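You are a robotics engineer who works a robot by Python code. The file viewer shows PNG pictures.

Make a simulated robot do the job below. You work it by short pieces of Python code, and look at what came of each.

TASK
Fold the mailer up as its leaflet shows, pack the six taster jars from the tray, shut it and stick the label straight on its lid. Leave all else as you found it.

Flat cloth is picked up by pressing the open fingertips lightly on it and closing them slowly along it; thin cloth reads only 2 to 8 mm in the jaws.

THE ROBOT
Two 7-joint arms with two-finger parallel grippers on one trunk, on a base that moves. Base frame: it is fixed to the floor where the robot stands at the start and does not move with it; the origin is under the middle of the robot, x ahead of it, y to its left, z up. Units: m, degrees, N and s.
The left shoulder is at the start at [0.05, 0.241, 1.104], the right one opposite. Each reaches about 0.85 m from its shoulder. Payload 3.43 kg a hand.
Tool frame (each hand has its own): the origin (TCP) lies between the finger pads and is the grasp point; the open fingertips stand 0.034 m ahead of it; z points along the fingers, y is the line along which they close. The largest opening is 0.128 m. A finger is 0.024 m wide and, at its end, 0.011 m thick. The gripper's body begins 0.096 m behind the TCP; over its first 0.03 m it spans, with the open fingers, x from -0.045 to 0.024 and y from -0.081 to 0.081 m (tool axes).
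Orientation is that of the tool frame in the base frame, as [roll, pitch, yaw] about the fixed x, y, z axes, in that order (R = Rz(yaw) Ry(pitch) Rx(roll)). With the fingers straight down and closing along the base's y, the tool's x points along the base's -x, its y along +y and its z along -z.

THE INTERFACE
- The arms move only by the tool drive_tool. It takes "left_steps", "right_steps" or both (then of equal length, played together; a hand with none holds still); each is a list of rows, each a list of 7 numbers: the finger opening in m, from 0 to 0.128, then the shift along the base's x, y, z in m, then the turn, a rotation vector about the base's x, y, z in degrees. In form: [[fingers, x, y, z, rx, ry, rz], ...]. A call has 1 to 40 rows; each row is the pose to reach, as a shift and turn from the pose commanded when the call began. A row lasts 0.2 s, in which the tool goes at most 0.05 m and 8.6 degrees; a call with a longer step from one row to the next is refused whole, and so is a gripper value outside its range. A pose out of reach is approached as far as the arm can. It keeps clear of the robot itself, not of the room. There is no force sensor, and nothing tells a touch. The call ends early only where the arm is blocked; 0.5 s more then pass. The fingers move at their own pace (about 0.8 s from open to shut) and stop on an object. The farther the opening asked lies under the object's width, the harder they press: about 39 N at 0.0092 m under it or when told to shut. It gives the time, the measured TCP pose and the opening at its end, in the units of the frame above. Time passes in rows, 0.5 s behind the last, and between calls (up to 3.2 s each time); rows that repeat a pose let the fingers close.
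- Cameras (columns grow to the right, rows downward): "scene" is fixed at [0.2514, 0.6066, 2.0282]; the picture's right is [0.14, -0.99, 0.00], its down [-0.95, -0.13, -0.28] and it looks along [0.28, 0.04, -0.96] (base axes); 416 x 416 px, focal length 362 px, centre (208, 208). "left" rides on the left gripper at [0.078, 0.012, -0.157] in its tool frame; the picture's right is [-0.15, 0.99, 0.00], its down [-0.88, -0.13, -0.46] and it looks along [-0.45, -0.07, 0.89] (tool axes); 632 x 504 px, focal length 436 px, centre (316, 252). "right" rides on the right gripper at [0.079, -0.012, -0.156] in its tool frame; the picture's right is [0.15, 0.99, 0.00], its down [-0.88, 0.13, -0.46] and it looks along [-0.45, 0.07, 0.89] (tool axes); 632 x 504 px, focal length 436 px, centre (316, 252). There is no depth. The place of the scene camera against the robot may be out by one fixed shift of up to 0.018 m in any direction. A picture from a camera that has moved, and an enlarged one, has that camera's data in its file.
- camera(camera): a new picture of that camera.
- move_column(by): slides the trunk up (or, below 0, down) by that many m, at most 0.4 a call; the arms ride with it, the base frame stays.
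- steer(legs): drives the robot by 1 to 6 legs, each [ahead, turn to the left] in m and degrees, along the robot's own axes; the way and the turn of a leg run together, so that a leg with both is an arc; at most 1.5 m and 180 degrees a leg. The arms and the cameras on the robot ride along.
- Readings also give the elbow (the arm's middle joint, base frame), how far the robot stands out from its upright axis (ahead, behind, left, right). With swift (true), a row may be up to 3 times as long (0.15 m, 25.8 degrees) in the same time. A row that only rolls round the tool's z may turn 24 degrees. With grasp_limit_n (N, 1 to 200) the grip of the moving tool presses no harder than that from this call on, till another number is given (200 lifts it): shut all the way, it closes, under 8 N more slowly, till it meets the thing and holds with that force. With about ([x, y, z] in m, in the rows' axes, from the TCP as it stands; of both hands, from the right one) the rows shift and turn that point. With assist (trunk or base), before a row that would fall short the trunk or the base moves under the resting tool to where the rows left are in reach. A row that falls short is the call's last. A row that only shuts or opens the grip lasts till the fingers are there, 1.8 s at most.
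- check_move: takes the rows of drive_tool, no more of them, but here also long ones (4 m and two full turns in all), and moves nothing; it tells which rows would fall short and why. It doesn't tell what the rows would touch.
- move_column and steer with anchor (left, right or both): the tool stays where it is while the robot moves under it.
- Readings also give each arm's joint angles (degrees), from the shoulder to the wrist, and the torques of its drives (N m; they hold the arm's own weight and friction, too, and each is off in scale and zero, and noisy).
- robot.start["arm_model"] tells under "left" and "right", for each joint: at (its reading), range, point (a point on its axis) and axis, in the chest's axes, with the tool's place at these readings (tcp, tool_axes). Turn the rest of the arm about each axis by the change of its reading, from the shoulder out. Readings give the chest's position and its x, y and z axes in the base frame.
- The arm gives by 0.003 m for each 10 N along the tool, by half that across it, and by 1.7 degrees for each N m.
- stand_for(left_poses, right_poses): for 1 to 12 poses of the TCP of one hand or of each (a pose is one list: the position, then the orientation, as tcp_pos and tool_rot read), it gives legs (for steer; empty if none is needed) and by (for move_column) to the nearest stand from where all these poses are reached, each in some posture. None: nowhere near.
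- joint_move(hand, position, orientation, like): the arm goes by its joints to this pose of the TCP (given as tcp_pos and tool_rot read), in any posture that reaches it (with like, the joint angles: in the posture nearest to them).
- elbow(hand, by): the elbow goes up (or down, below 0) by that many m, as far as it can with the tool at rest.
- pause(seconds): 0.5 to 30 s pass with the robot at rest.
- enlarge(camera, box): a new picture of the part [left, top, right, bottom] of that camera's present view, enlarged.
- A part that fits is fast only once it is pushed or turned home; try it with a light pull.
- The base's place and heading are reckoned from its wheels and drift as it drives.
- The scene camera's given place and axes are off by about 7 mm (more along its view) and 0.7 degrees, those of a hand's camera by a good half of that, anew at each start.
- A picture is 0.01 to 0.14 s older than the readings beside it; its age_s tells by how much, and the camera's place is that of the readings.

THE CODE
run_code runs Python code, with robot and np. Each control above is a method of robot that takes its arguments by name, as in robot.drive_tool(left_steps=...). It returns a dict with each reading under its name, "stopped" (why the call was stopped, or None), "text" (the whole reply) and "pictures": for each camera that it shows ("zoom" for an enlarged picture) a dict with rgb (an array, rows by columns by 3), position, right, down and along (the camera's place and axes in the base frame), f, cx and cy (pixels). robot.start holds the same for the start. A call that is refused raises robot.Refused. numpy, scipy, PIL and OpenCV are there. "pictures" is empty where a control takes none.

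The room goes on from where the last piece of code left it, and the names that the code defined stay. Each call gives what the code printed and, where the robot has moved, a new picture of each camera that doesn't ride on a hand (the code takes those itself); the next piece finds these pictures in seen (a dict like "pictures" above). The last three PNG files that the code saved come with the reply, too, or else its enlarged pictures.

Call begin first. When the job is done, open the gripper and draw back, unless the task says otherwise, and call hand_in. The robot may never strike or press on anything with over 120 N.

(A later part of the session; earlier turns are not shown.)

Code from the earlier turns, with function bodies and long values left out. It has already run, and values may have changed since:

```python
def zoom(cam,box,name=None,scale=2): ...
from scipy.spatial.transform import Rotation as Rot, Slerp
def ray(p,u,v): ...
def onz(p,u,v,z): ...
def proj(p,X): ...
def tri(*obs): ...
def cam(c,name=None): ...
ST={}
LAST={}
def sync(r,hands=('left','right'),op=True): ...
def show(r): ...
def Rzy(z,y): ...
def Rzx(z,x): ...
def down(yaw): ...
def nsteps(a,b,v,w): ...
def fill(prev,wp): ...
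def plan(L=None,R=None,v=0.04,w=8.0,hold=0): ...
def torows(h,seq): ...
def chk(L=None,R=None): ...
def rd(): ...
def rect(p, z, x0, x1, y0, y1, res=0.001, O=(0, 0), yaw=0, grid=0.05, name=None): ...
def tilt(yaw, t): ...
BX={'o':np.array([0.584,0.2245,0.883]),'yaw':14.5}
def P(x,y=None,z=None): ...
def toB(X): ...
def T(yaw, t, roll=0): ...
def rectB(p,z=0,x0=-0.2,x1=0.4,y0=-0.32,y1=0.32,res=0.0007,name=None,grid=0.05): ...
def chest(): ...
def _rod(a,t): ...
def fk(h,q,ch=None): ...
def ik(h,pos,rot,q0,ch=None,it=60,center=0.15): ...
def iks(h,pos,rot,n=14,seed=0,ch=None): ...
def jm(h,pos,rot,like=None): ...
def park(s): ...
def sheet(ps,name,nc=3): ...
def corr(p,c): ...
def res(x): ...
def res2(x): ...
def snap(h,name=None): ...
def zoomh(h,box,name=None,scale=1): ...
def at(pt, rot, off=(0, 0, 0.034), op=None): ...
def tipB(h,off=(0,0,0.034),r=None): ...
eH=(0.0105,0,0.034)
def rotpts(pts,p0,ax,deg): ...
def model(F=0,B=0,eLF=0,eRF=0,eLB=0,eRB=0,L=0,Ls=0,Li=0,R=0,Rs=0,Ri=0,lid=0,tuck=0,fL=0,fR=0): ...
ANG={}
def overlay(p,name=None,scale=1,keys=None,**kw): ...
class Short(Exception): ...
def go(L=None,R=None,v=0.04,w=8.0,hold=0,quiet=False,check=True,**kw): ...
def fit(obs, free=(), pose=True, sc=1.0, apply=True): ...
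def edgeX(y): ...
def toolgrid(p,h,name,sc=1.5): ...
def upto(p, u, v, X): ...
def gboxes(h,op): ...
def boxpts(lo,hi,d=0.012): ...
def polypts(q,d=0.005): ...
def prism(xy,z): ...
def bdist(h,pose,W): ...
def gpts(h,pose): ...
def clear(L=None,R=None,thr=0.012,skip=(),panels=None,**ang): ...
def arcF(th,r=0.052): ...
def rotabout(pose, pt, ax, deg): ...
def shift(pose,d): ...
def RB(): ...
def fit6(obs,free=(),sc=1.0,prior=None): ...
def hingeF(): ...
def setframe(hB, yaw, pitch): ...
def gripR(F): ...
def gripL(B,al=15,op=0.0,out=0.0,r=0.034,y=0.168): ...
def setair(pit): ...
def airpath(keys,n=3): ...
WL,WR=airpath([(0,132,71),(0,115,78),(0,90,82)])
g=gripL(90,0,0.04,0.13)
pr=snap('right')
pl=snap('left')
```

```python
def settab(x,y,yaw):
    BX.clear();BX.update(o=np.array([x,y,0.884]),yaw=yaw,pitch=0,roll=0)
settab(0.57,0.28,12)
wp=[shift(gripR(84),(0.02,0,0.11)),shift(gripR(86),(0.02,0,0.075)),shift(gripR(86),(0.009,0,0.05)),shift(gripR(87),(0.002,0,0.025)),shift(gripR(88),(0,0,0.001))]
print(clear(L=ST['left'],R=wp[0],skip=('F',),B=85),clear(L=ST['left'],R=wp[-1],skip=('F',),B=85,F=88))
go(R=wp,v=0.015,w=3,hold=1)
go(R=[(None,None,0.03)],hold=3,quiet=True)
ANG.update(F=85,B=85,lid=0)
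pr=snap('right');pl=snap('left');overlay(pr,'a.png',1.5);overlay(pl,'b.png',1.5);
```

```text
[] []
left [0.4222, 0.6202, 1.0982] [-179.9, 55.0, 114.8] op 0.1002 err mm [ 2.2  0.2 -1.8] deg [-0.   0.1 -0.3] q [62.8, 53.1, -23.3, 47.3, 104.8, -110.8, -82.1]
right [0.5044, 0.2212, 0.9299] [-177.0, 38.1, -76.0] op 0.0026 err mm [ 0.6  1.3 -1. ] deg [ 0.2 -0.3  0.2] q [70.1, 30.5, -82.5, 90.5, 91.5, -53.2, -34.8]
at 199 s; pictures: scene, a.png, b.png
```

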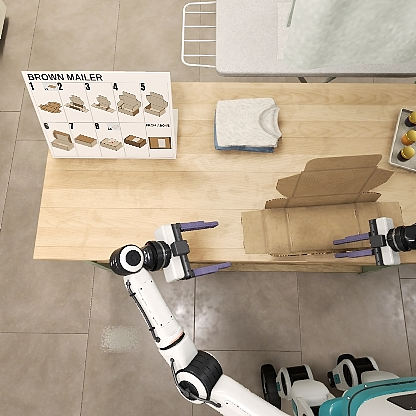

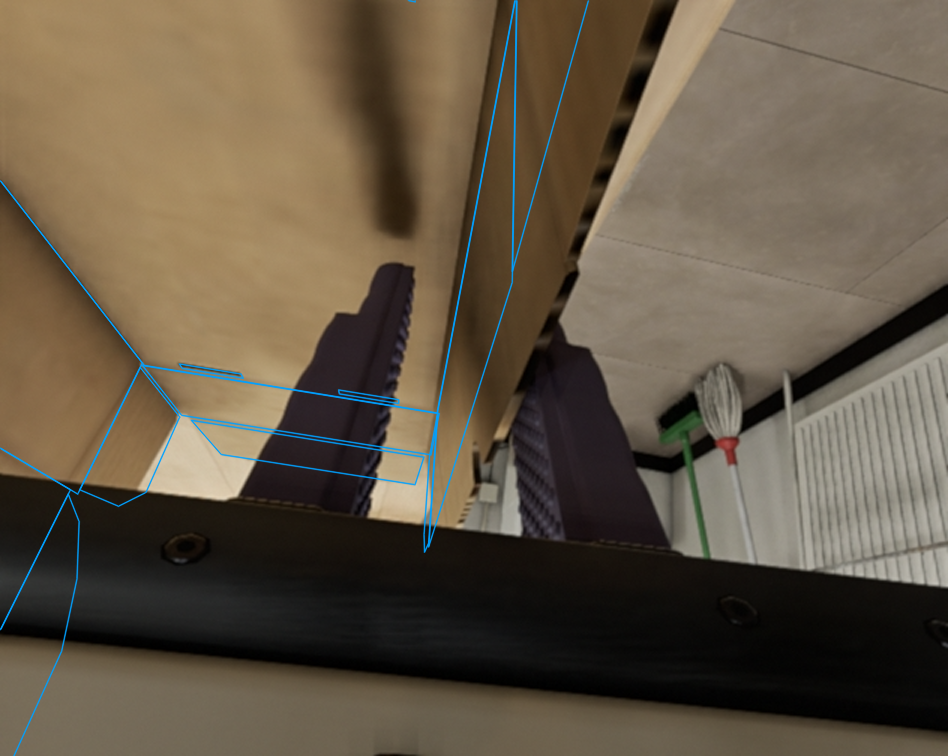

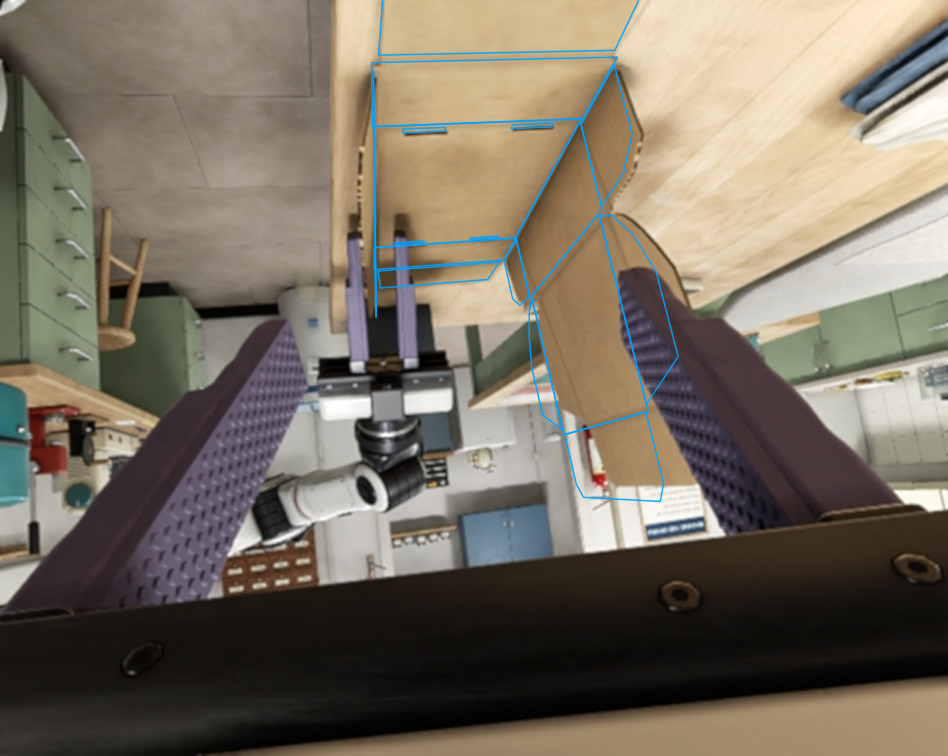

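```python
go(R=[shift((ST['right'][0],ST['right'][1],0.06),(-0.005,0,0))],hold=2,quiet=True)
go(R=[shift(ST['right'],(-0.005,-0.03,0.08))],v=0.02,L=[(P(-0.02,0.26,0.14),T(-85,35),0.128)],quiet=True)
pl=snap('left');overlay(pl,'b.png',1.5);pr=snap('right');overlay(pr,'a.png',1.5);
```

```text
at 201 s; pictures: scene, b.png, a.png
```

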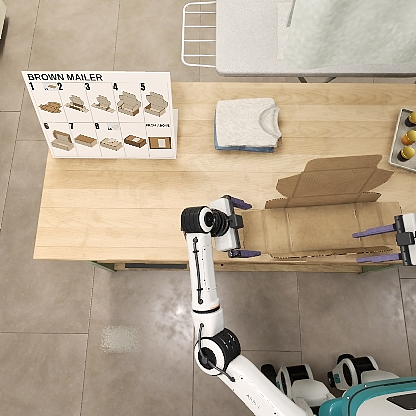

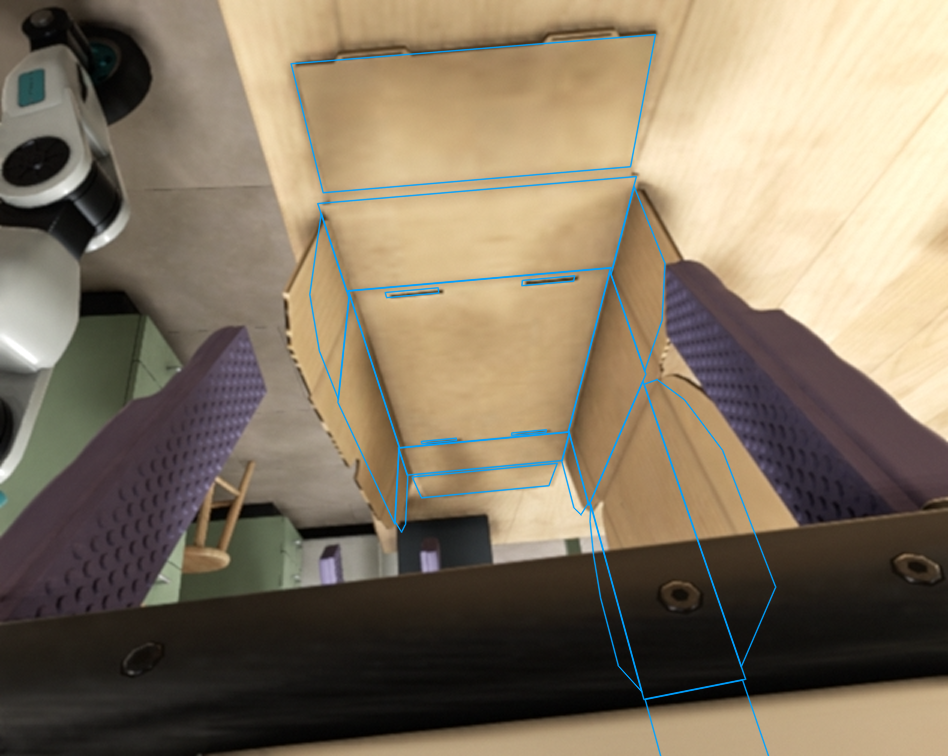

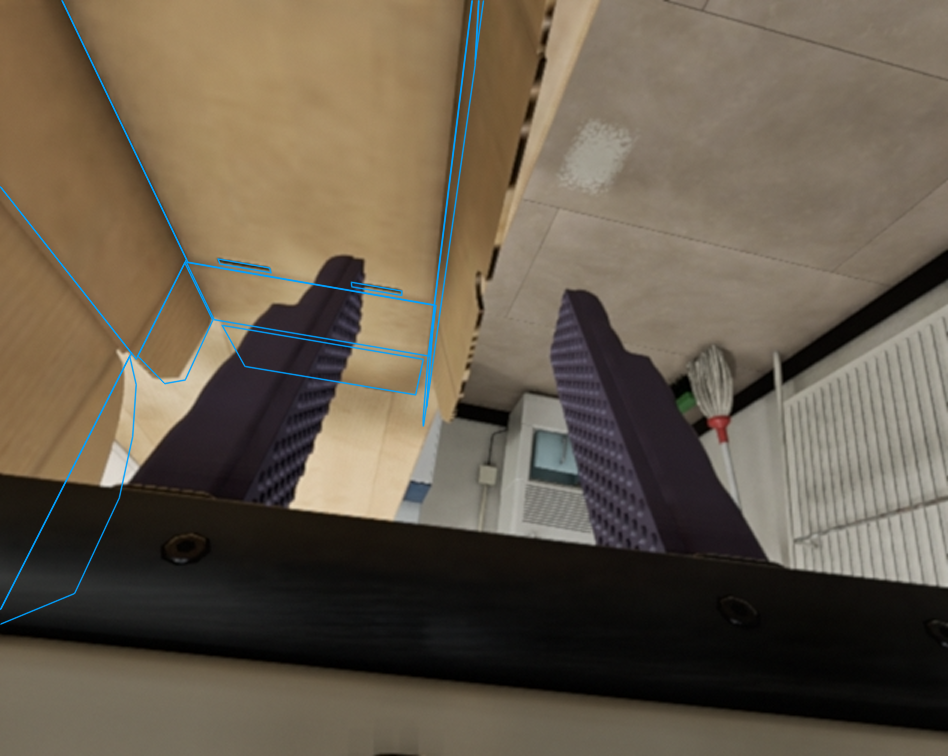

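```python
fit([(pl,'LF1',(390,296)),(pl,'LF2',(442,291)),(pl,'LB1',(525,283)),(pl,'LB2',(577,279)),(pl,('Li',3),(296,65)),(pl,('Li',2),(655,35)),(pl,('eLF',2),(286,292)),(pl,('eLF',3),(289,345)),(pl,('lid',3),(664,376)),(pr,'LB2',(218,260)),(pr,'LB1',(268,269)),(pr,('lid',3),(118,350)),(pr,('eLF',2),(440,411))],free=('F','B'),sc=1.5)
rHs=T(90,52);
for yb,xb in((-0.10,0.02),(-0.09,0.0)):
    print(clear(R=at((xb,yb,0),rHs,eH,0.08),B=135,F=70))
def gripL2(B,al,op=0.0,out=0.0,r=0.05,y=0.165): return gripL(B,-al,op,out,r,y)
for al in(30,40,50):
  for B in(78,110,136):
    g=gripL2(B,al);print(al,B,clear(L=g,B=B,skip=('eLB',)),np.round(ik('left',g[0],g[1],[80,40,-80,60,130,-80,-90])[0]),round(ik('left',g[0],g[1],[80,40,-80,60,130,-80,-90])[1],3))
```

```text
pose [0.5727 0.2803 0.884 ] 12.42 shift mm [2.7 0.3] 0.42 {'F': np.float64(70.0), 'B': np.float64(78.6)} res px [0.5 0.3 0.3 0.7 1.5 1.9 0.9 2.2 2.6 1.6 0.8 2.6 4.3]
['r.f+-base 2', 'r.f--base -0', 'r.f--B -4', 'r.f--eRB -2', 'r.F--eRB 9', 'r.F+-fR 11', 'r.f+-R 9', 'r.f--R 9', 'r.f+-table 2', 'r.f--table 2']
['r.f+-base 0', 'r.f--base 0', 'r.f--B -4', 'r.F--B 6', 'r.f--eRB -5', 'r.F--eRB -2', 'r.body-fR 5', 'r.box-fR 10', 'r.cam-disp 10', 'r.f+-table 2', 'r.f--table 2']
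30 78 [] [  76.   16.  -70.    2.  130. -101. -100.] 0.082
30 110 [] [  71.   17.  -45.    2.  111.  -89. -131.] 0.01
30 136 ['l.f--L 8', 'l.body-Li 0', 'l.f--table 9', 'l.body-table -4'] [  45.   30.  -27.   45.  110.  -74. -140.] 0.0
40 78 [] [ 78.  14. -76.   2. 126. -99. -99.] 0.074
40 110 [] [  64.   30.  -53.   36.  111.  -76. -112.] 0.0
40 136 ['l.f--L 5', 'l.body-Li 6', 'l.f--table 7', 'l.body-table 8'] [  42.   39.  -37.   63.  111.  -57. -128.] 0.0
50 78 [] [ 81.  11. -81.   2. 121. -97. -97.] 0.068
50 110 ['l.f--L 11'] [ 66.  36. -64.  50. 109. -67. -99.] 0.0
50 136 ['l.f+-L 11', 'l.f--L 4', 'l.f--table 5'] [  48.   48.  -56.   76.  109.  -39. -114.] 0.0
at 201 s; pictures: none, as the robot has not moved
```

```python
def robrel(x,y,z):
    rx,ry,h=LAST['r']['robot x, y, heading'];return np.array([rx,ry,0])+Rot.from_euler('z',h,degrees=True).apply([x,y,z])
def robT(yaw,t): return Rot.from_euler('z',LAST['r']['robot x, y, heading'][2],degrees=True)*tilt(yaw,t)
def driveto(x,y,h,back=False):
    rx,ry,rh=LAST['r']['robot x, y, heading'];d=np.hypot(x-rx,y-ry);a=np.degrees(np.arctan2(y-ry,x-rx))
    if back: a+=180;d=-d
    w=lambda t:(t+180)%360-180
    legs=[[0,float(w(a-rh))],[float(d),0],[0,float(w(h-a))]];print(legs)
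    r=robot.steer(legs=legs);LAST['r']=r;sync(r,op=False);print(r['robot x, y, heading'],r['stopped'],r['stands out']);return r
go(L=[(robrel(0.38,0.30,1.16),robT(-60,15),0.128)],R=[(robrel(0.38,-0.30,1.16),robT(60,15),0.128)],quiet=True)
r=driveto(0.130,0.183,12.4)
go(L=[(P(-0.02,0.24,0.14),T(-88,32),0.128)],R=[(P(-0.02,-0.22,0.15),T(88,30),0.128)],quiet=True)
pl=snap('left');overlay(pl,'b.png',1.5);pr=snap('right');overlay(pr,'a.png',1.5);
```

```text
[[0, 28.57984557614111], [0.1509205088780183, 0], [0, -31.57984557614111]]
[0.1394, 0.1815, 11.9] None [0.45, 0.28, 0.599, 0.601]
at 210 s; pictures: scene, b.png, a.png
```

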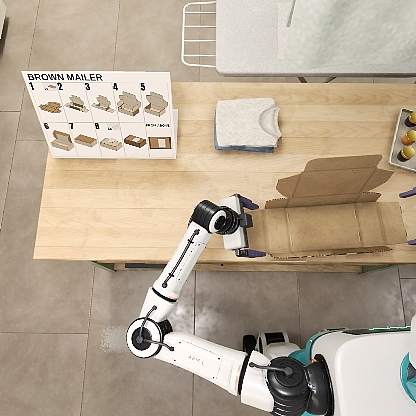

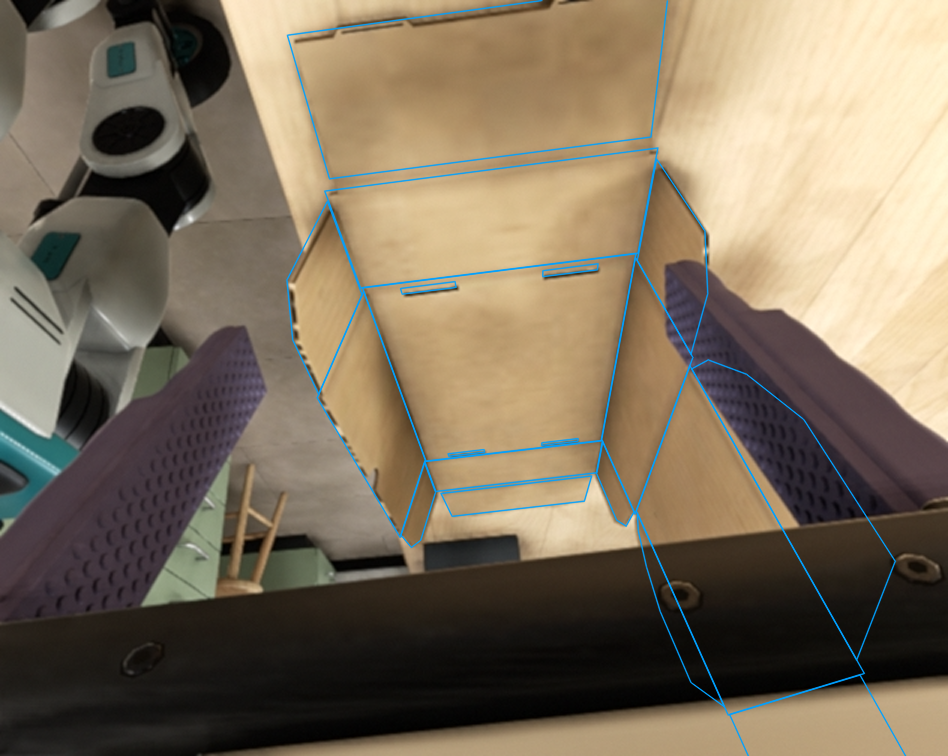

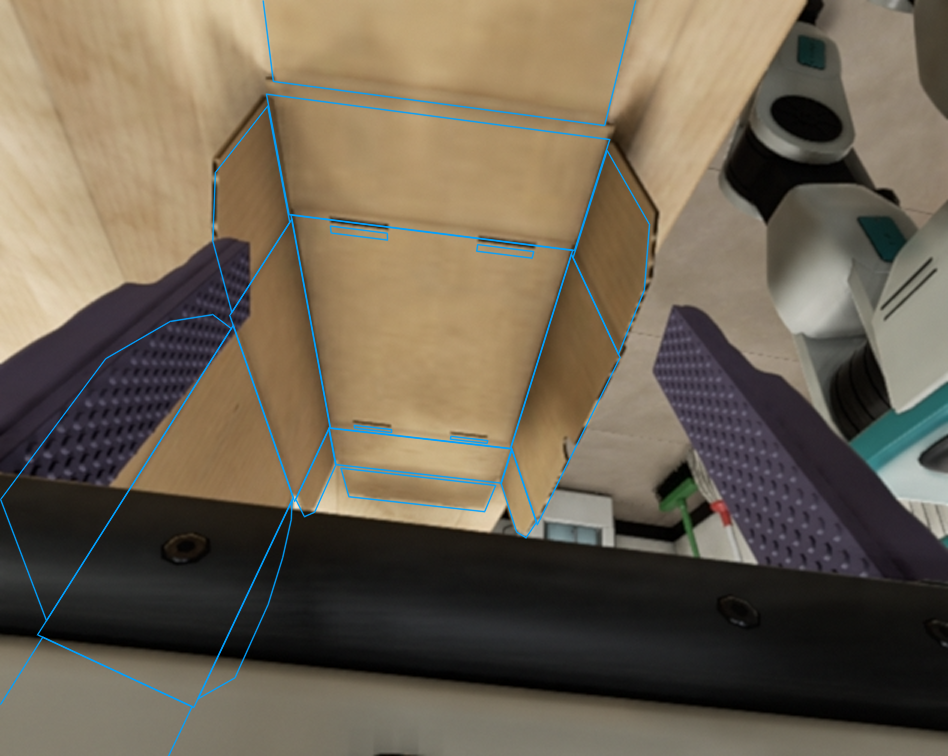

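```python
obs=[(pl,'LF1',(404,295)),(pl,'LF2',(459,288)),(pl,'LB1',(545,277)),(pl,'LB2',(599,270)),(pl,('Li',3),(293,41)),(pl,('eLF',2),(291,286)),(pl,('eLB',2),(706,233)),(pl,'RF1',(450,458)),(pl,'RB2',(578,443)),
(pr,'RB2',(330,220)),(pr,'RB1',(388,227)),(pr,'RF2',(479,239)),(pr,'RF1',(535,245)),(pr,('eRB',2),(215,161)),(pr,('eRF',2),(657,213)),(pr,'LB2',(354,422)),(pr,'LF1',(488,437))]
fit(obs,free=('F','B'),sc=1.5)
BXs=dict(BX);fit6(obs,free=('F','B'),sc=1.5);BX.update(BXs)
def gripW(th,t=1,s=1,al=42,op=0.0,out=0.0,r=0.05,y=0.165):
    # pinch of the ear of wall t (1 back, -1 front) on side s, wall at angle th
    z=np.array([-t*np.sin(np.radians(al)),-s*np.cos(np.radians(al)),0])
    rot=RB()*Rzx(z,[-t,0,0])
    return rotabout((P(np.array([t*(0.074+r),s*y,-0.0009])-z*out),rot,op),(t*0.074,0,-0.0009),(0,-t,0),th)
qL=LAST['r']['left_joint angles'];qR=LAST['r']['right_joint angles']
hold1=at((0.0,-0.085,0),T(85,45),eH,0.03)
print(clear(R=hold1,B=138,F=70))
for th in(78,110,138):
    g=gripW(th,al=45,r=0.053);q=ik('left',g[0],g[1],qL);print(th,clear(L=g,B=th,skip=('eLB',)),np.round(q[0]),round(q[1],3))
for th in(70,110,136):
    g=gripW(th,-1,al=45,r=0.053);q=ik('left',g[0],g[1],qL);print(th,clear(L=g,F=th,B=90,skip=('eLF',)),np.round(q[0]),round(q[1],3))
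```

```text
pose [0.574  0.2759 0.884 ] 12.18 shift mm [ 1.3 -4.3] -0.25 {'F': np.float64(68.5), 'B': np.float64(78.3)} res px [0.7 1.2 1.4 1.6 3.6 0.7 3.9 0.9 0.6 2.  2.2 2.  2.8 1.7 2.4 1.4 1.7]
{'o': array([0.5741, 0.2756, 0.8824]), 'yaw': np.float64(12.208561259752962), 'pitch': np.float64(0.13876886808027686), 'roll': np.float64(-0.11392461335139445)} {'F': 68.5, 'B': 78.2} res px [0.6 1.  0.9 0.9 2.5 2.2 1.9 1.5 1.5 0.5 0.6 0.6 1.4 1.5 1.  0.4 0.5]
['r.f+-base 1', 'r.f--base 1', 'r.f--B -0', 'r.F--B -4', 'r.f--eRB 3', 'r.F--eRB -6', 'r.f--lid -1', 'r.F--lid -1', 'r.f--fR -0', 'r.F+-fR -8', 'r.F--fR -6', 'r.body-fR -12', 'r.f+-table 2', 'r.f--table 2']
78 [] [ 58.  38. -55.  65. 108. -85. -67.] 0.0
110 [] [ 36.  54. -43. 100.  95. -57. -74.] 0.0
138 ['l.f--L 5', 'l.body-Li 9', 'l.f--table 7', 'l.body-table 10'] [ 20.  63. -45. 112.  89. -22. -93.] 0.0
70 [] [ 19.  79. -46. 130.  94. -34. -67.] 0.0
110 [] [ 41.  56. -50.  99. 112. -79. -52.] 0.0
136 ['l.f+-L 6', 'l.f+-table 8'] [ 53.  43. -63.  71. 124. -96. -48.] 0.0
at 210 s; pictures: none, as the robot has not moved
```

```python
for x,y,hd,t,op in((-0.02,-0.10,90,54,0.02),(-0.02,-0.105,90,52,0.03),(-0.02,-0.135,90,42,0.04),(-0.015,-0.15,90,38,0.05)):
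    g=at((x,y,0),T(hd,t),eH,op);q=ik('right',g[0],g[1],qR)
    print(x,y,t,[m for m in clear(R=g,B=138,F=69) if not m.startswith(('r.f+-base','r.f--base','r.f+-table','r.f--table'))],np.round(q[0]),round(q[1],3))
```

```text
-0.02 -0.1 54 ['r.F+-fR 12', 'r.F--fR 4', 'r.f+-R 9', 'r.f--R 9', 'r.cam-disp -5'] [ 46.  56. -65. 100. 115. -53. -71.] 0.0
-0.02 -0.105 52 ['r.F--eRB 12', 'r.f--fR 12', 'r.F--fR 4', 'r.f+-R 6', 'r.f--R 6', 'r.cam-disp -5'] [ 48.  57. -67. 101. 114. -53. -69.] 0.0
-0.02 -0.135 42 ['r.F--eRB 8', 'r.f+-R -0', 'r.f--R -0', 'r.cam-disp 6'] [ 57.  59. -73. 104. 107. -56. -59.] 0.0
-0.015 -0.15 38 ['r.f--eRB 6', 'r.F--eRB 6', 'r.f+-R -0', 'r.f--R -0', 'r.cam-disp 9'] [ 60.  59. -75. 104. 104. -59. -57.] 0.0
at 210 s; pictures: none, as the robot has not moved
```

```python
def lowedge(rot): return (0.0105 if rot.apply([1,0,0])[2]<0 else -0.0105,0,0.034)
def atl(pt,rot,op=None): return at(pt,rot,lowedge(rot),op)
def roll_to(h,deg,pos=None,op=None):
    R0=ST[h][1];n=int(np.ceil(abs(deg)/60))
    return [(pos,R0*Rot.from_euler('z',deg*(i+1)/n,degrees=True),op) for i in range(n)]
rHs=T(90,57,180);hR=(-0.02,-0.10,0)
print(clear(R=atl(hR,rHs,0.02),B=138,F=69))
go(R=[(P(-0.05,-0.24,0.17),T(90,35),0.02)],quiet=True)
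for sg in(1,-1):
    try:
        go(R=roll_to('right',180*sg*0.5),w=8,quiet=True);print(sg,LAST['r']['right_joint angles']);break
    except Short as e: print(sg,e)
```

```text
['r.f+-base 1', 'r.f--base 1', 'r.F+-fR 8', 'r.f+-R 8', 'r.f--R 8', 'r.f+-table 2', 'r.f--table 2']
1 [79.4, 75.1, -74.7, 112.7, 117.6, -75.0, 34.4]
at 214 s; pictures: scene
```

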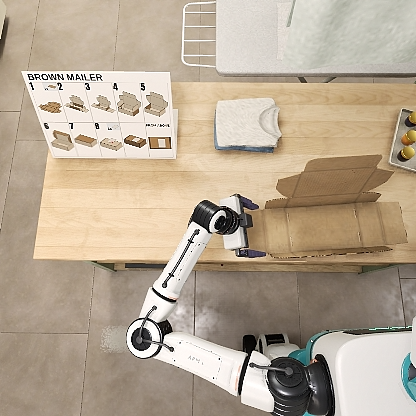

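```python
go(R=roll_to('right',90),quiet=True)
go(R=[atl((-0.02,-0.11,0.06),rHs,0.02),atl((-0.02,-0.10,0.01),rHs)],v=0.03,quiet=True)
for z in(0.0,-0.004,-0.007):
    r=go(R=[atl((-0.02,-0.10,z),rHs)],v=0.006,quiet=True);print(z,tipB('right',lowedge(rHs)))
g=gripW(78.3,al=45,r=0.053,op=0.03,out=0.075)
print(clear(L=g))
go(L=[g],v=0.03)
overlay(snap('left'),'a.png',1.5);overlay(snap('right'),'b.png',1.5);
```

```text
0.0 [-0.0192 -0.1013  0.0002]
-0.004 [-0.0193 -0.0996 -0.0006]
-0.007 [-0.0177 -0.0988  0.0001]
[]
left [0.6208, 0.5092, 0.9851] [-163.9, 44.0, 113.6] op 0.0298 err mm [-0.6  0.  -1.8] deg [-0.1 -0.2  0.1] q [60.2, 39.7, -46.4, 61.1, 105.4, -95.6, -68.4]
right [0.5822, 0.1533, 0.9112] [179.3, -57.7, 102.6] op 0.0202 err mm [1.8 1.6 6.9] deg [ 0.8 -0.2 -0.2] q [61.5, 58.1, -88.0, 97.8, 134.8, -44.3, 94.3]
at 223 s; pictures: scene, a.png, b.png
```

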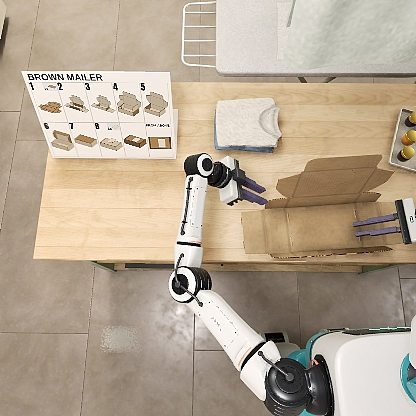

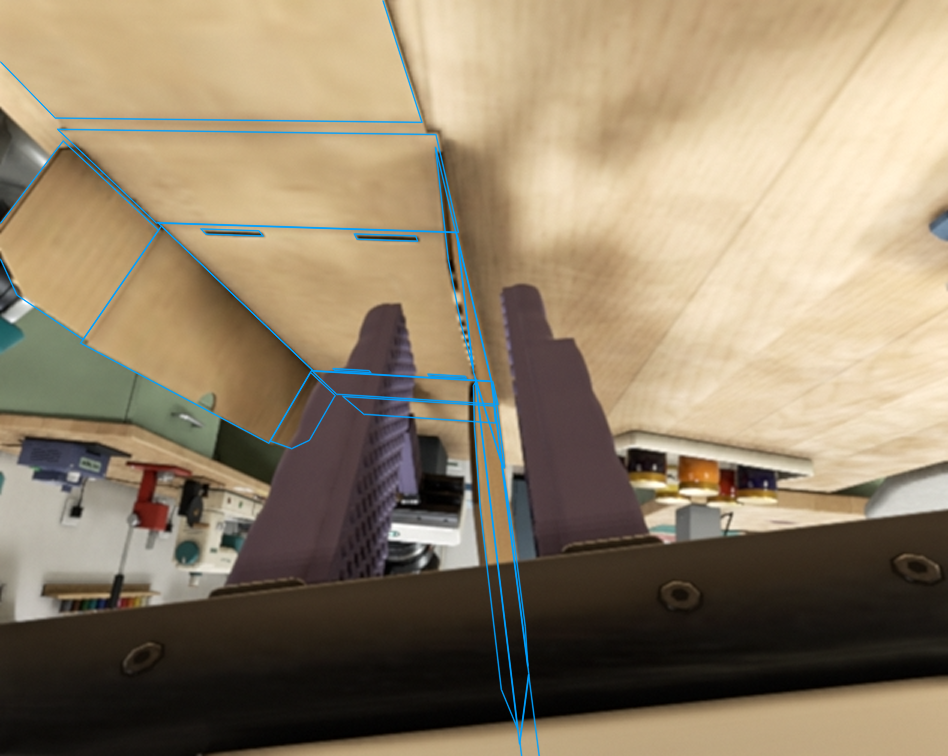

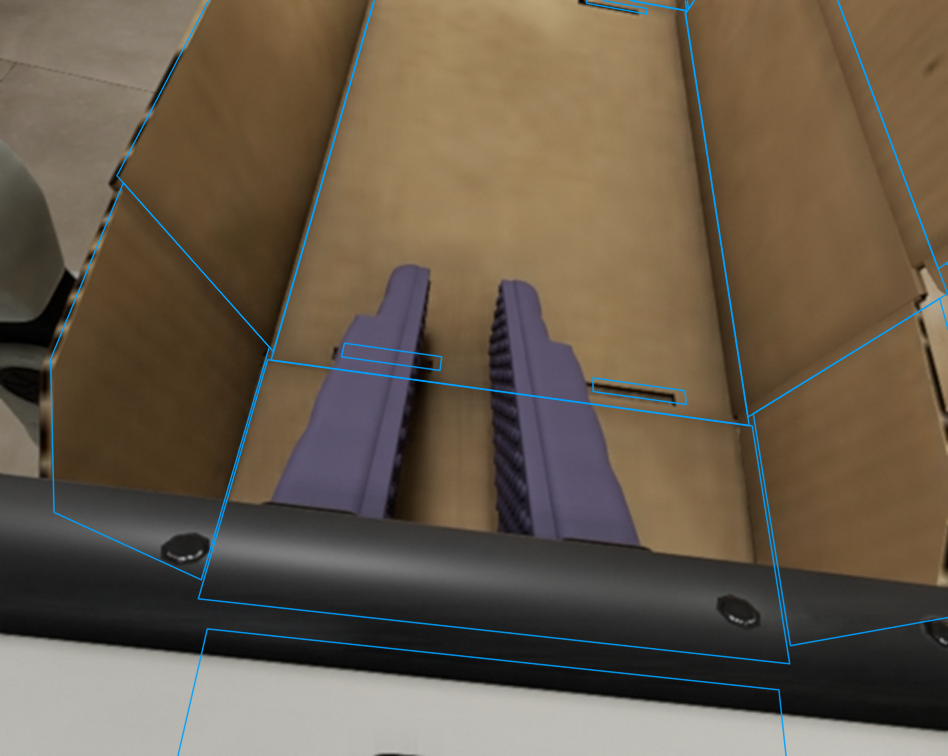

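```python
def overfold(th0,th1,t,rest=89,s=1,hand='L'):
    kw=dict(t=t,s=s,al=45,r=0.053)
    go(**{hand:[gripW(th0,op=0.03,**kw)]},v=0.02,quiet=True)
    go(**{hand:[(None,None,0.0)]},hold=3,quiet=True)
    go(**{hand:[gripW(a,**kw) for a in np.linspace(th0,th1,7)[1:]]},v=0.01,w=4,hold=3)
    p=snap('left' if hand=='L' else 'right')
    go(**{hand:[gripW(a,**kw) for a in np.linspace(th1,rest,5)[1:]]},v=0.012,w=6,quiet=True)
    go(**{hand:[(None,None,0.03)]},hold=2,quiet=True)
    go(**{hand:[gripW(rest,op=0.03,out=0.075,**kw)]},v=0.025,quiet=True)
    return p
p=overfold(78.3,135,1)
overlay(p,'a.png',1.5,B=135)
go(L=[(P(0.0,0.25,0.14),T(-88,32),0.128)],quiet=True)
pl=snap('left');overlay(pl,'b.png',1.5,B=90);
```

```text
left [0.5728, 0.4453, 0.9191] [125.8, 30.2, 67.3] op 0.0018 err mm [-2.1  0.4 -1.5] deg [-0.   0.5  0.1] q [18.1, 60.9, -39.9, 111.8, 87.2, -29.0, -89.5]
right [0.5823, 0.1534, 0.9112] [179.3, -57.7, 102.6] op 0.0202 err mm [1.9 1.7 6.9] deg [ 0.8 -0.2 -0.2] q [61.6, 58.1, -88.0, 97.9, 134.8, -44.3, 94.4]
at 235 s; pictures: scene, a.png, b.png
```

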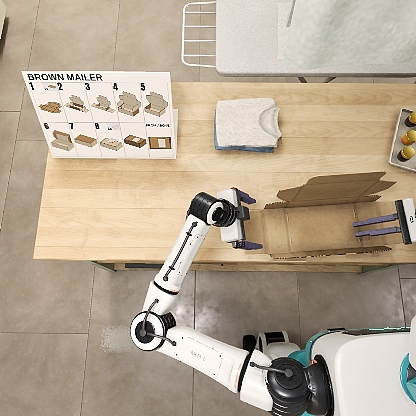

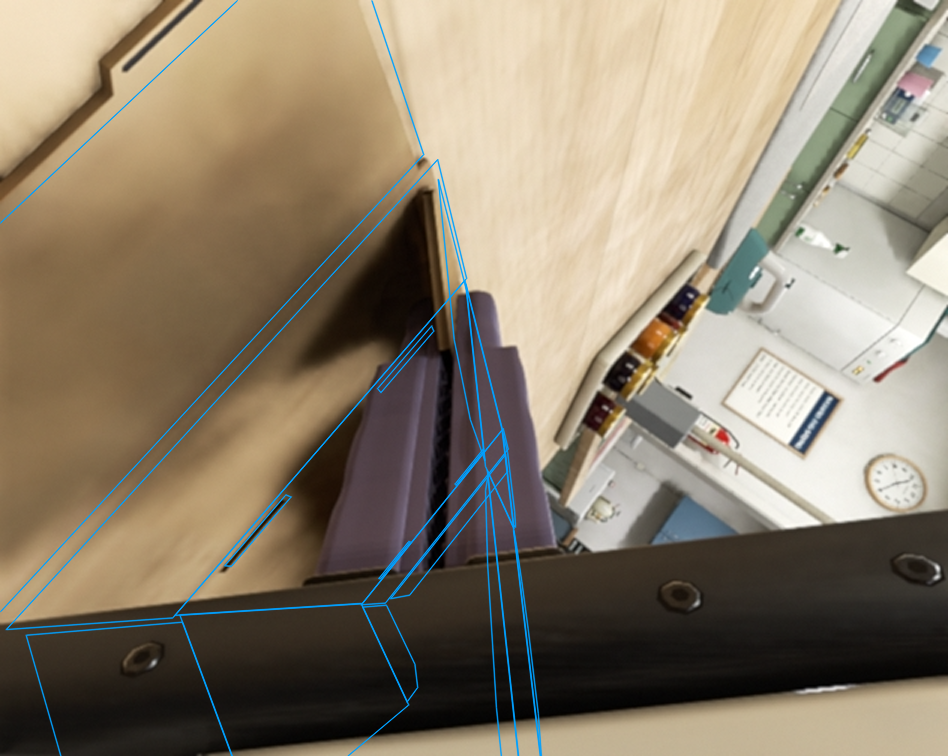

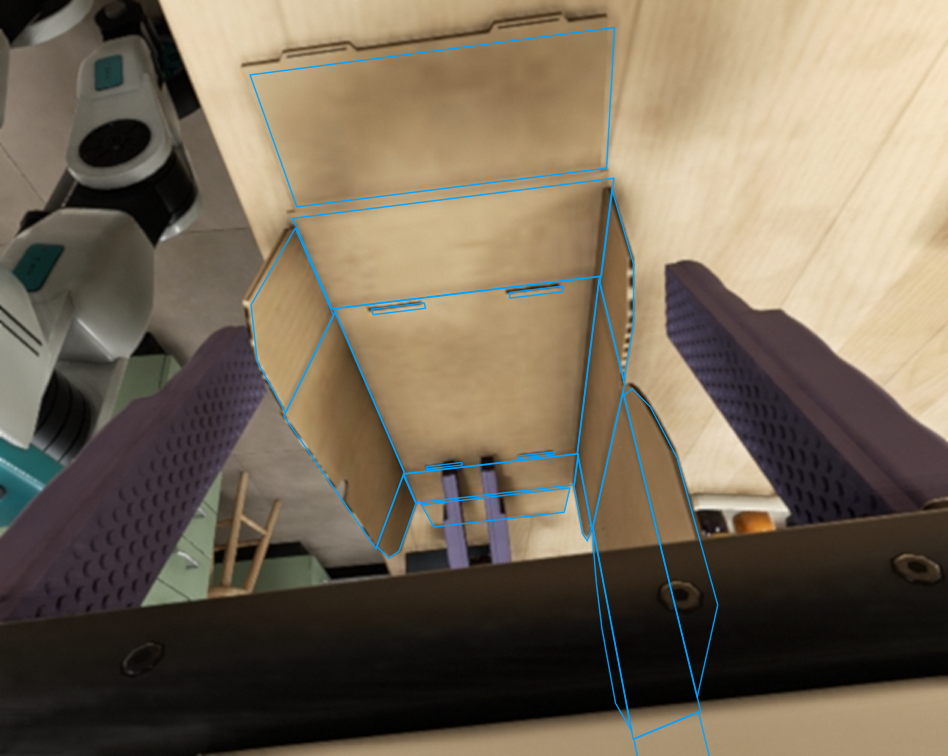

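```python
fit([(pl,'LF1',(369,309)),(pl,'LF2',(425,302)),(pl,'LB1',(508,293)),(pl,'LB2',(562,286)),(pl,('Li',3),(243,68)),(pl,('Li',2),(606,19)),(pl,('eLF',2),(245,301)),(pl,('eLB',2),(629,263)),(pl,'RF1',(427,466)),(pl,'RB2',(553,452)),(pl,('lid',3),(624,391))],free=('F','B'),sc=1.5)
print(clear(R=atl((0.025,-0.10,0),rHs,0.02),F=136))
go(R=[atl((-0.02,-0.10,0.012),rHs),atl((0.025,-0.095,0.012),rHs)],v=0.015,quiet=True)
go(R=[atl((0.025,-0.095,-0.007),rHs)],v=0.006,quiet=True)
F0=ANG['F'];g=gripW(F0,-1,al=45,r=0.053,op=0.03,out=0.07)
go(L=[g],v=0.03)
overlay(snap('left'),'a.png',1.5);
```

```text
pose [0.573  0.2785 0.884 ] 12.55 shift mm [-1.   2.5] 0.37 {'F': np.float64(68.1), 'B': np.float64(89.9)} res px [0.5 2.1 0.6 0.8 1.5 2.5 0.8 2.5 0.4 1.  2.1]
['r.f+-base 1', 'r.f--base 1', 'r.f+-R 8', 'r.f--R 8', 'r.f+-table 2', 'r.f--table 2']
left [0.4148, 0.4618, 0.978] [150.4, 40.8, 82.3] op 0.0304 err mm [-2.  -1.7 -0.2] deg [ 0.2 -0.   0.2] q [22.7, 99.3, -50.5, 134.6, 123.6, -26.8, -91.9]
right [0.6255, 0.1691, 0.9105] [179.5, -57.6, 102.4] op 0.0202 err mm [2.7 0.2 6.2] deg [ 0.6 -0.1 -0.2] q [63.1, 50.9, -86.4, 86.9, 136.1, -48.8, 93.5]
at 239 s; pictures: scene, a.png
```

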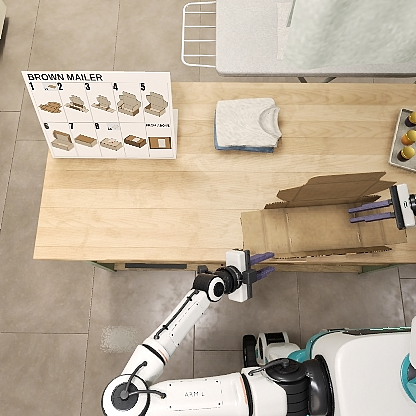

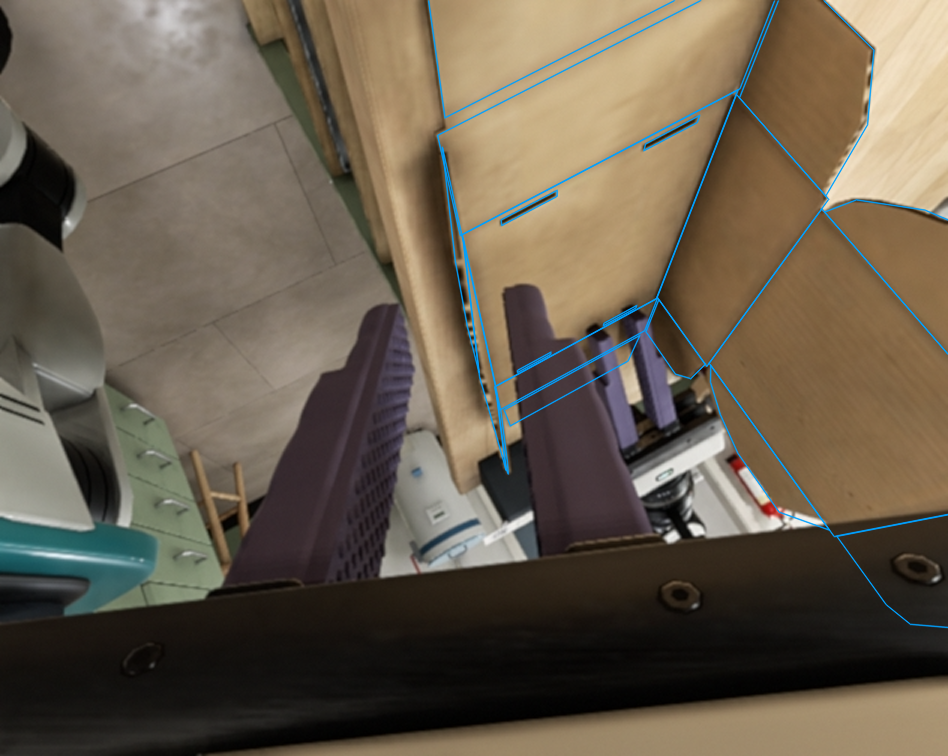

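```python
p=overfold(F0,134,-1)
overlay(p,'a.png',1.5,F=134)
go(L=[(P(-0.01,0.25,0.14),T(-88,32),0.128)],quiet=True)
pl=snap('left');overlay(pl,'b.png',1.5,F=90);
```

```text
left [0.501, 0.4318, 0.9197] [-126.9, 31.1, 136.9] op 0.0021 err mm [ 0.2  0.4 -1.5] deg [ 0.1 -0.8 -0.1] q [48.6, 43.5, -56.4, 74.2, 119.8, -95.9, -47.0]
right [0.6256, 0.1698, 0.9104] [179.5, -57.6, 102.4] op 0.0202 err mm [2.8 0.9 6.1] deg [ 0.6 -0.1 -0.2] q [63.3, 51.0, -86.4, 87.1, 136.0, -48.9, 93.8]
at 251 s; pictures: scene, a.png, b.png
```

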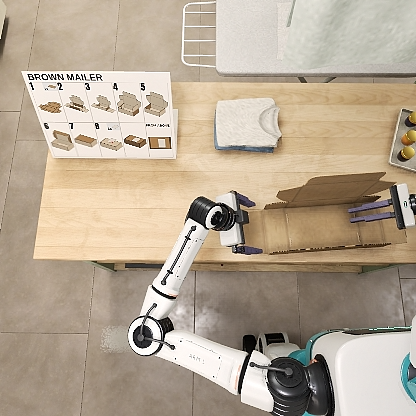

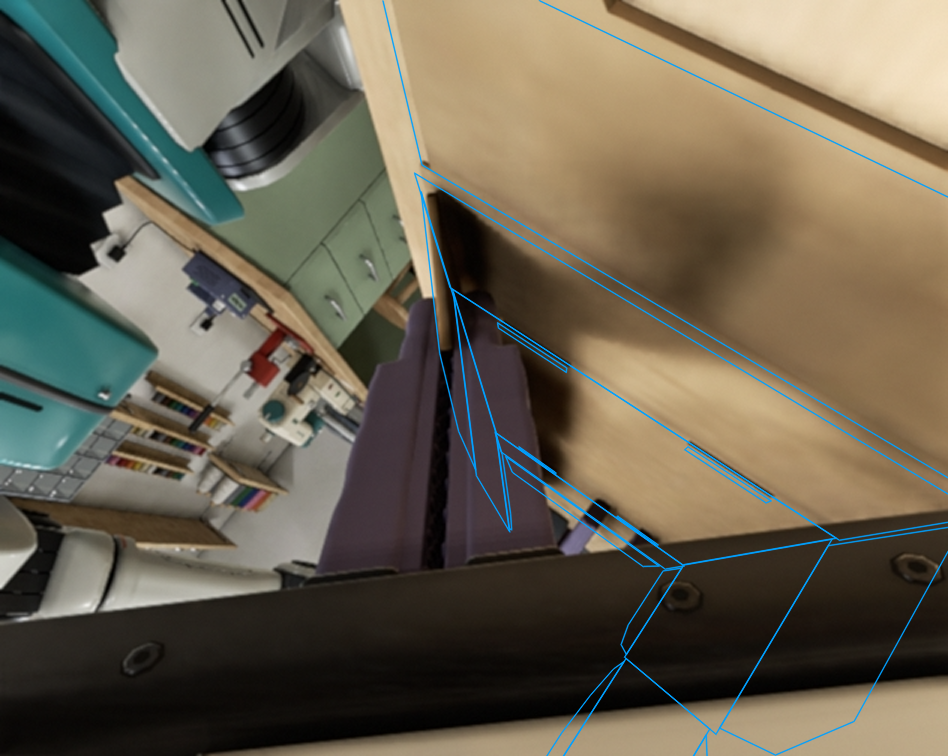

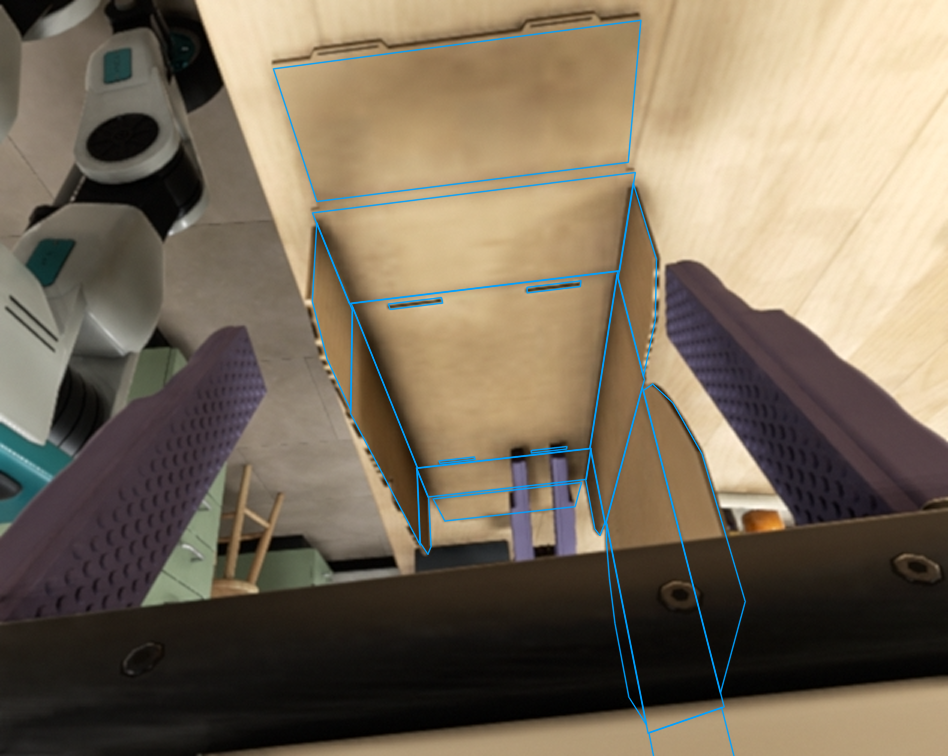

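```python
ANG.update(F=89,B=90)
TIPC=np.array([[x,y,0.034] for x in(-.0105,.0105) for y in(-.0105,.0105)])
def push_pose(pt,n,rot,op=0.0,soft=0.15):
    # closed fingertip touching the face point pt (box frame) whose outward normal is n
    n=np.array(n,float);C=RB().inv().apply(rot.apply(TIPC));d=C@n
    w=np.exp(-(d-d.min())/(soft*0.02));c=(C*w[:,None]).sum(0)/w.sum();c=c+n*(d.min()-c@n)
    return (P(np.array(pt)-c),rot,op)
def earpose(a,t,s,rot,r=0.05,z=0.032,gap=0.0):
    ar=np.radians(a);d=np.array([-t*np.sin(ar),s*np.cos(ar),0]);n=np.array([t*np.cos(ar),s*np.sin(ar),0])
    return push_pose(np.array([t*0.074,s*0.1125,z])+r*d+n*(0.0018+gap),n,rot)
def earrot(a,t,s,roll=0): return T(-s*(90+t*np.interp(a,[0,90,138],[14,0,-6])),56,roll)
hold2=atl((0.0,-0.095,0),rHs,0.07)
print(clear(R=hold2))
qL=LAST['r']['left_joint angles']
for t,k in((1,'eLB'),(-1,'eLF')):
    for a in(0,45,90,115,138):
        g=earpose(a,t,1,earrot(a,t,1));q=ik('left',g[0],g[1],qL)
        print(k,a,clear(L=g,**{k:a},**({'eLB':92} if t<0 else {})),np.round(q[0]),round(q[1],3))
```

```text
['r.f+-base 1', 'r.f--base 1', 'r.f+-R 11', 'r.f--R 11', 'r.f+-table 2', 'r.f--table 2']
eLB 0 ['l.f+-eLB 12', 'l.f--eLB 2'] [ 58.  34. -52.  48. 114. -93. -98.] 0.0
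eLB 45 ['l.f+-eLB 8', 'l.f--eLB 2'] [ 44.  44. -43.  72. 112. -83. -85.] 0.0
eLB 90 ['l.f+-eLB 2', 'l.f--eLB 2'] [ 34.  48. -39.  90. 109. -70. -73.] 0.0
eLB 115 ['l.f+-eLB 2', 'l.f--eLB 6'] [ 32.  49. -40.  96. 106. -64. -67.] 0.0
eLB 138 ['l.f+-eLB 1', 'l.f--eLB 9'] [ 33.  47. -42.  97. 102. -60. -62.] 0.0
eLF 0 ['l.f+-eLF 1', 'l.f--eLF 11'] [  4.  82. -35. 122. 125. -34. -76.] 0.0
eLF 45 ['l.f+-eLF 1', 'l.f--eLF 8'] [ 14.  67. -32. 111. 115. -54. -72.] 0.0
eLF 90 ['l.f+-eLF 2', 'l.f--eLF 2'] [ 26.  55. -38. 101. 110. -64. -71.] 0.0
eLF 115 ['l.f+-eLF 6', 'l.f--eLF 2'] [ 30.  51. -41.  99. 108. -67. -71.] 0.0
eLF 138 ['l.f+-eLF 9', 'l.f--eLF 2'] [ 32.  49. -43.  99. 107. -68. -70.] 0.0
at 251 s; pictures: none, as the robot has not moved
```

```python
go(R=[atl((0.025,-0.095,0.012),rHs),atl((0.0,-0.095,0.012),rHs,0.07)],v=0.012,hold=1,quiet=True)
go(R=[atl((0.0,-0.095,-0.007),rHs)],v=0.006,quiet=True)
def foldear(t,s,a1,a0=0,roll=0,back=75):
    hand='L' if s>0 else 'R';E=lambda a,**k:earpose(a,t,s,earrot(a,t,s,roll),**k)
    if a0<30:
        g=E(a0,gap=0.015);go(**{hand:[shift(g,(0,s*0.05,0.07)),shift(g,(0,s*0.03,0.02)),g]},v=0.03,quiet=True)
    else:
        g=E(a0,gap=0.015);go(**{hand:[g]},v=0.03,quiet=True)
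    go(**{hand:[E(a) for a in np.linspace(a0,a1,int((a1-a0)/12)+2)]},v=0.01,hold=3,quiet=True)
    p=snap('left' if s>0 else 'right')
    go(**{hand:[E(a) for a in np.linspace(a1,back,5)[1:]]+[shift(E(back),(0,s*0.04,0.02))]},v=0.012,quiet=True)
    return p
go(L=[(P(0.06,0.27,0.14),T(-100,45),0.0)],quiet=True)
p=foldear(1,1,138)
overlay(p,'a.png',1.5,eLB=138)
go(L=[(P(0.0,0.19,0.15),T(-88,10),0.128)],quiet=True)
pl=snap('left');overlay(pl,'b.png',1.5,eLB=92);
```

```text
at 267 s; pictures: scene, a.png, b.png
```

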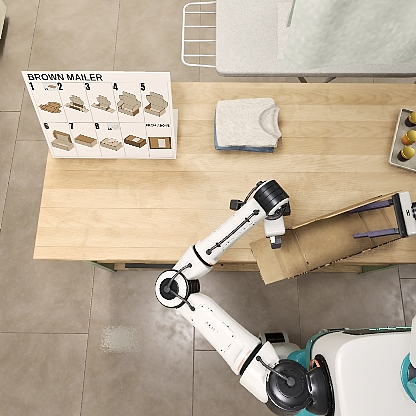

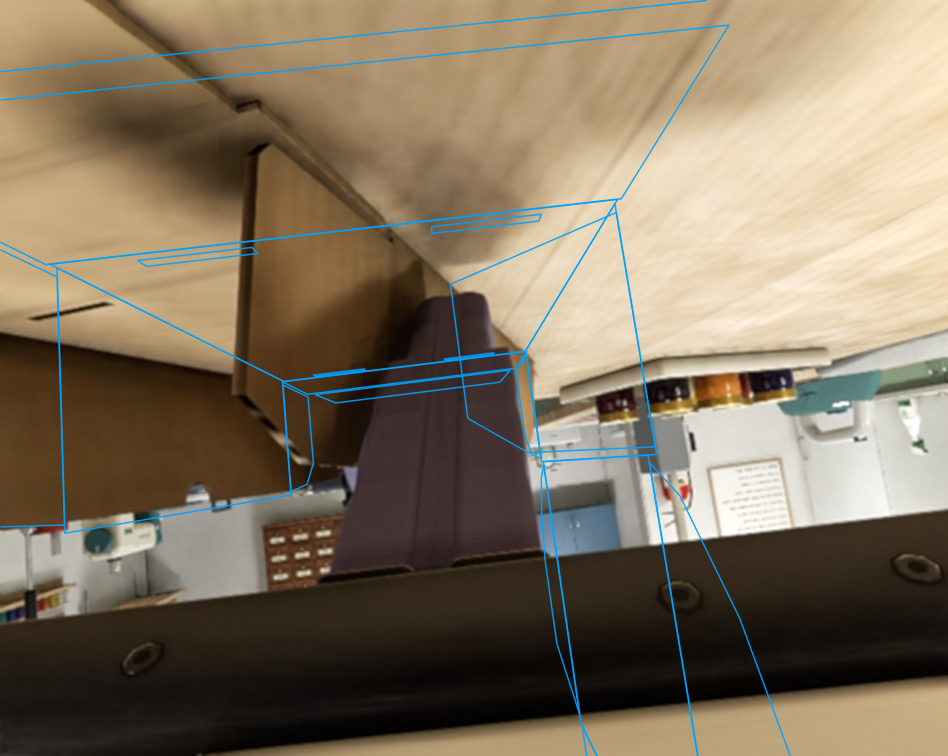

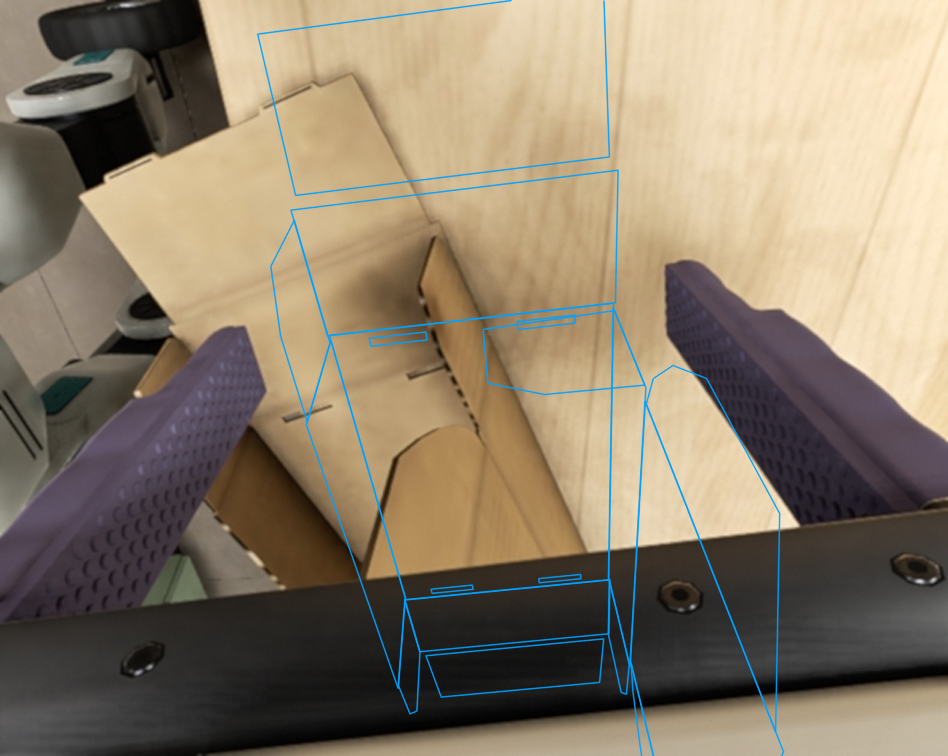

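```python
show(rd())
pr=snap('right');overlay(pr,'a.png',1.5)
zoom('scene',[246,165,416,300],'b.png')
zoomh('left',[220,120,420,320],'c.png');
```

```text
left [0.5301, 0.4624, 1.0331] [179.9, 9.9, 104.3] op 0.1281 err mm [-1.6 -1.5 -0.9] deg [ 0.1 -0.1 -0.2] q [68.3, 46.9, -55.2, 108.3, 86.5, -103.3, -30.5]
right [0.6006, 0.1629, 0.9104] [179.8, -57.9, 102.2] op 0.0701 err mm [ 2.2 -0.6  6.1] deg [ 0.9  0.1 -0.1] q [63.5, 54.7, -89.0, 93.3, 136.4, -45.5, 93.8]
at 267 s; pictures: scene, a.png, b.png, c.png
```

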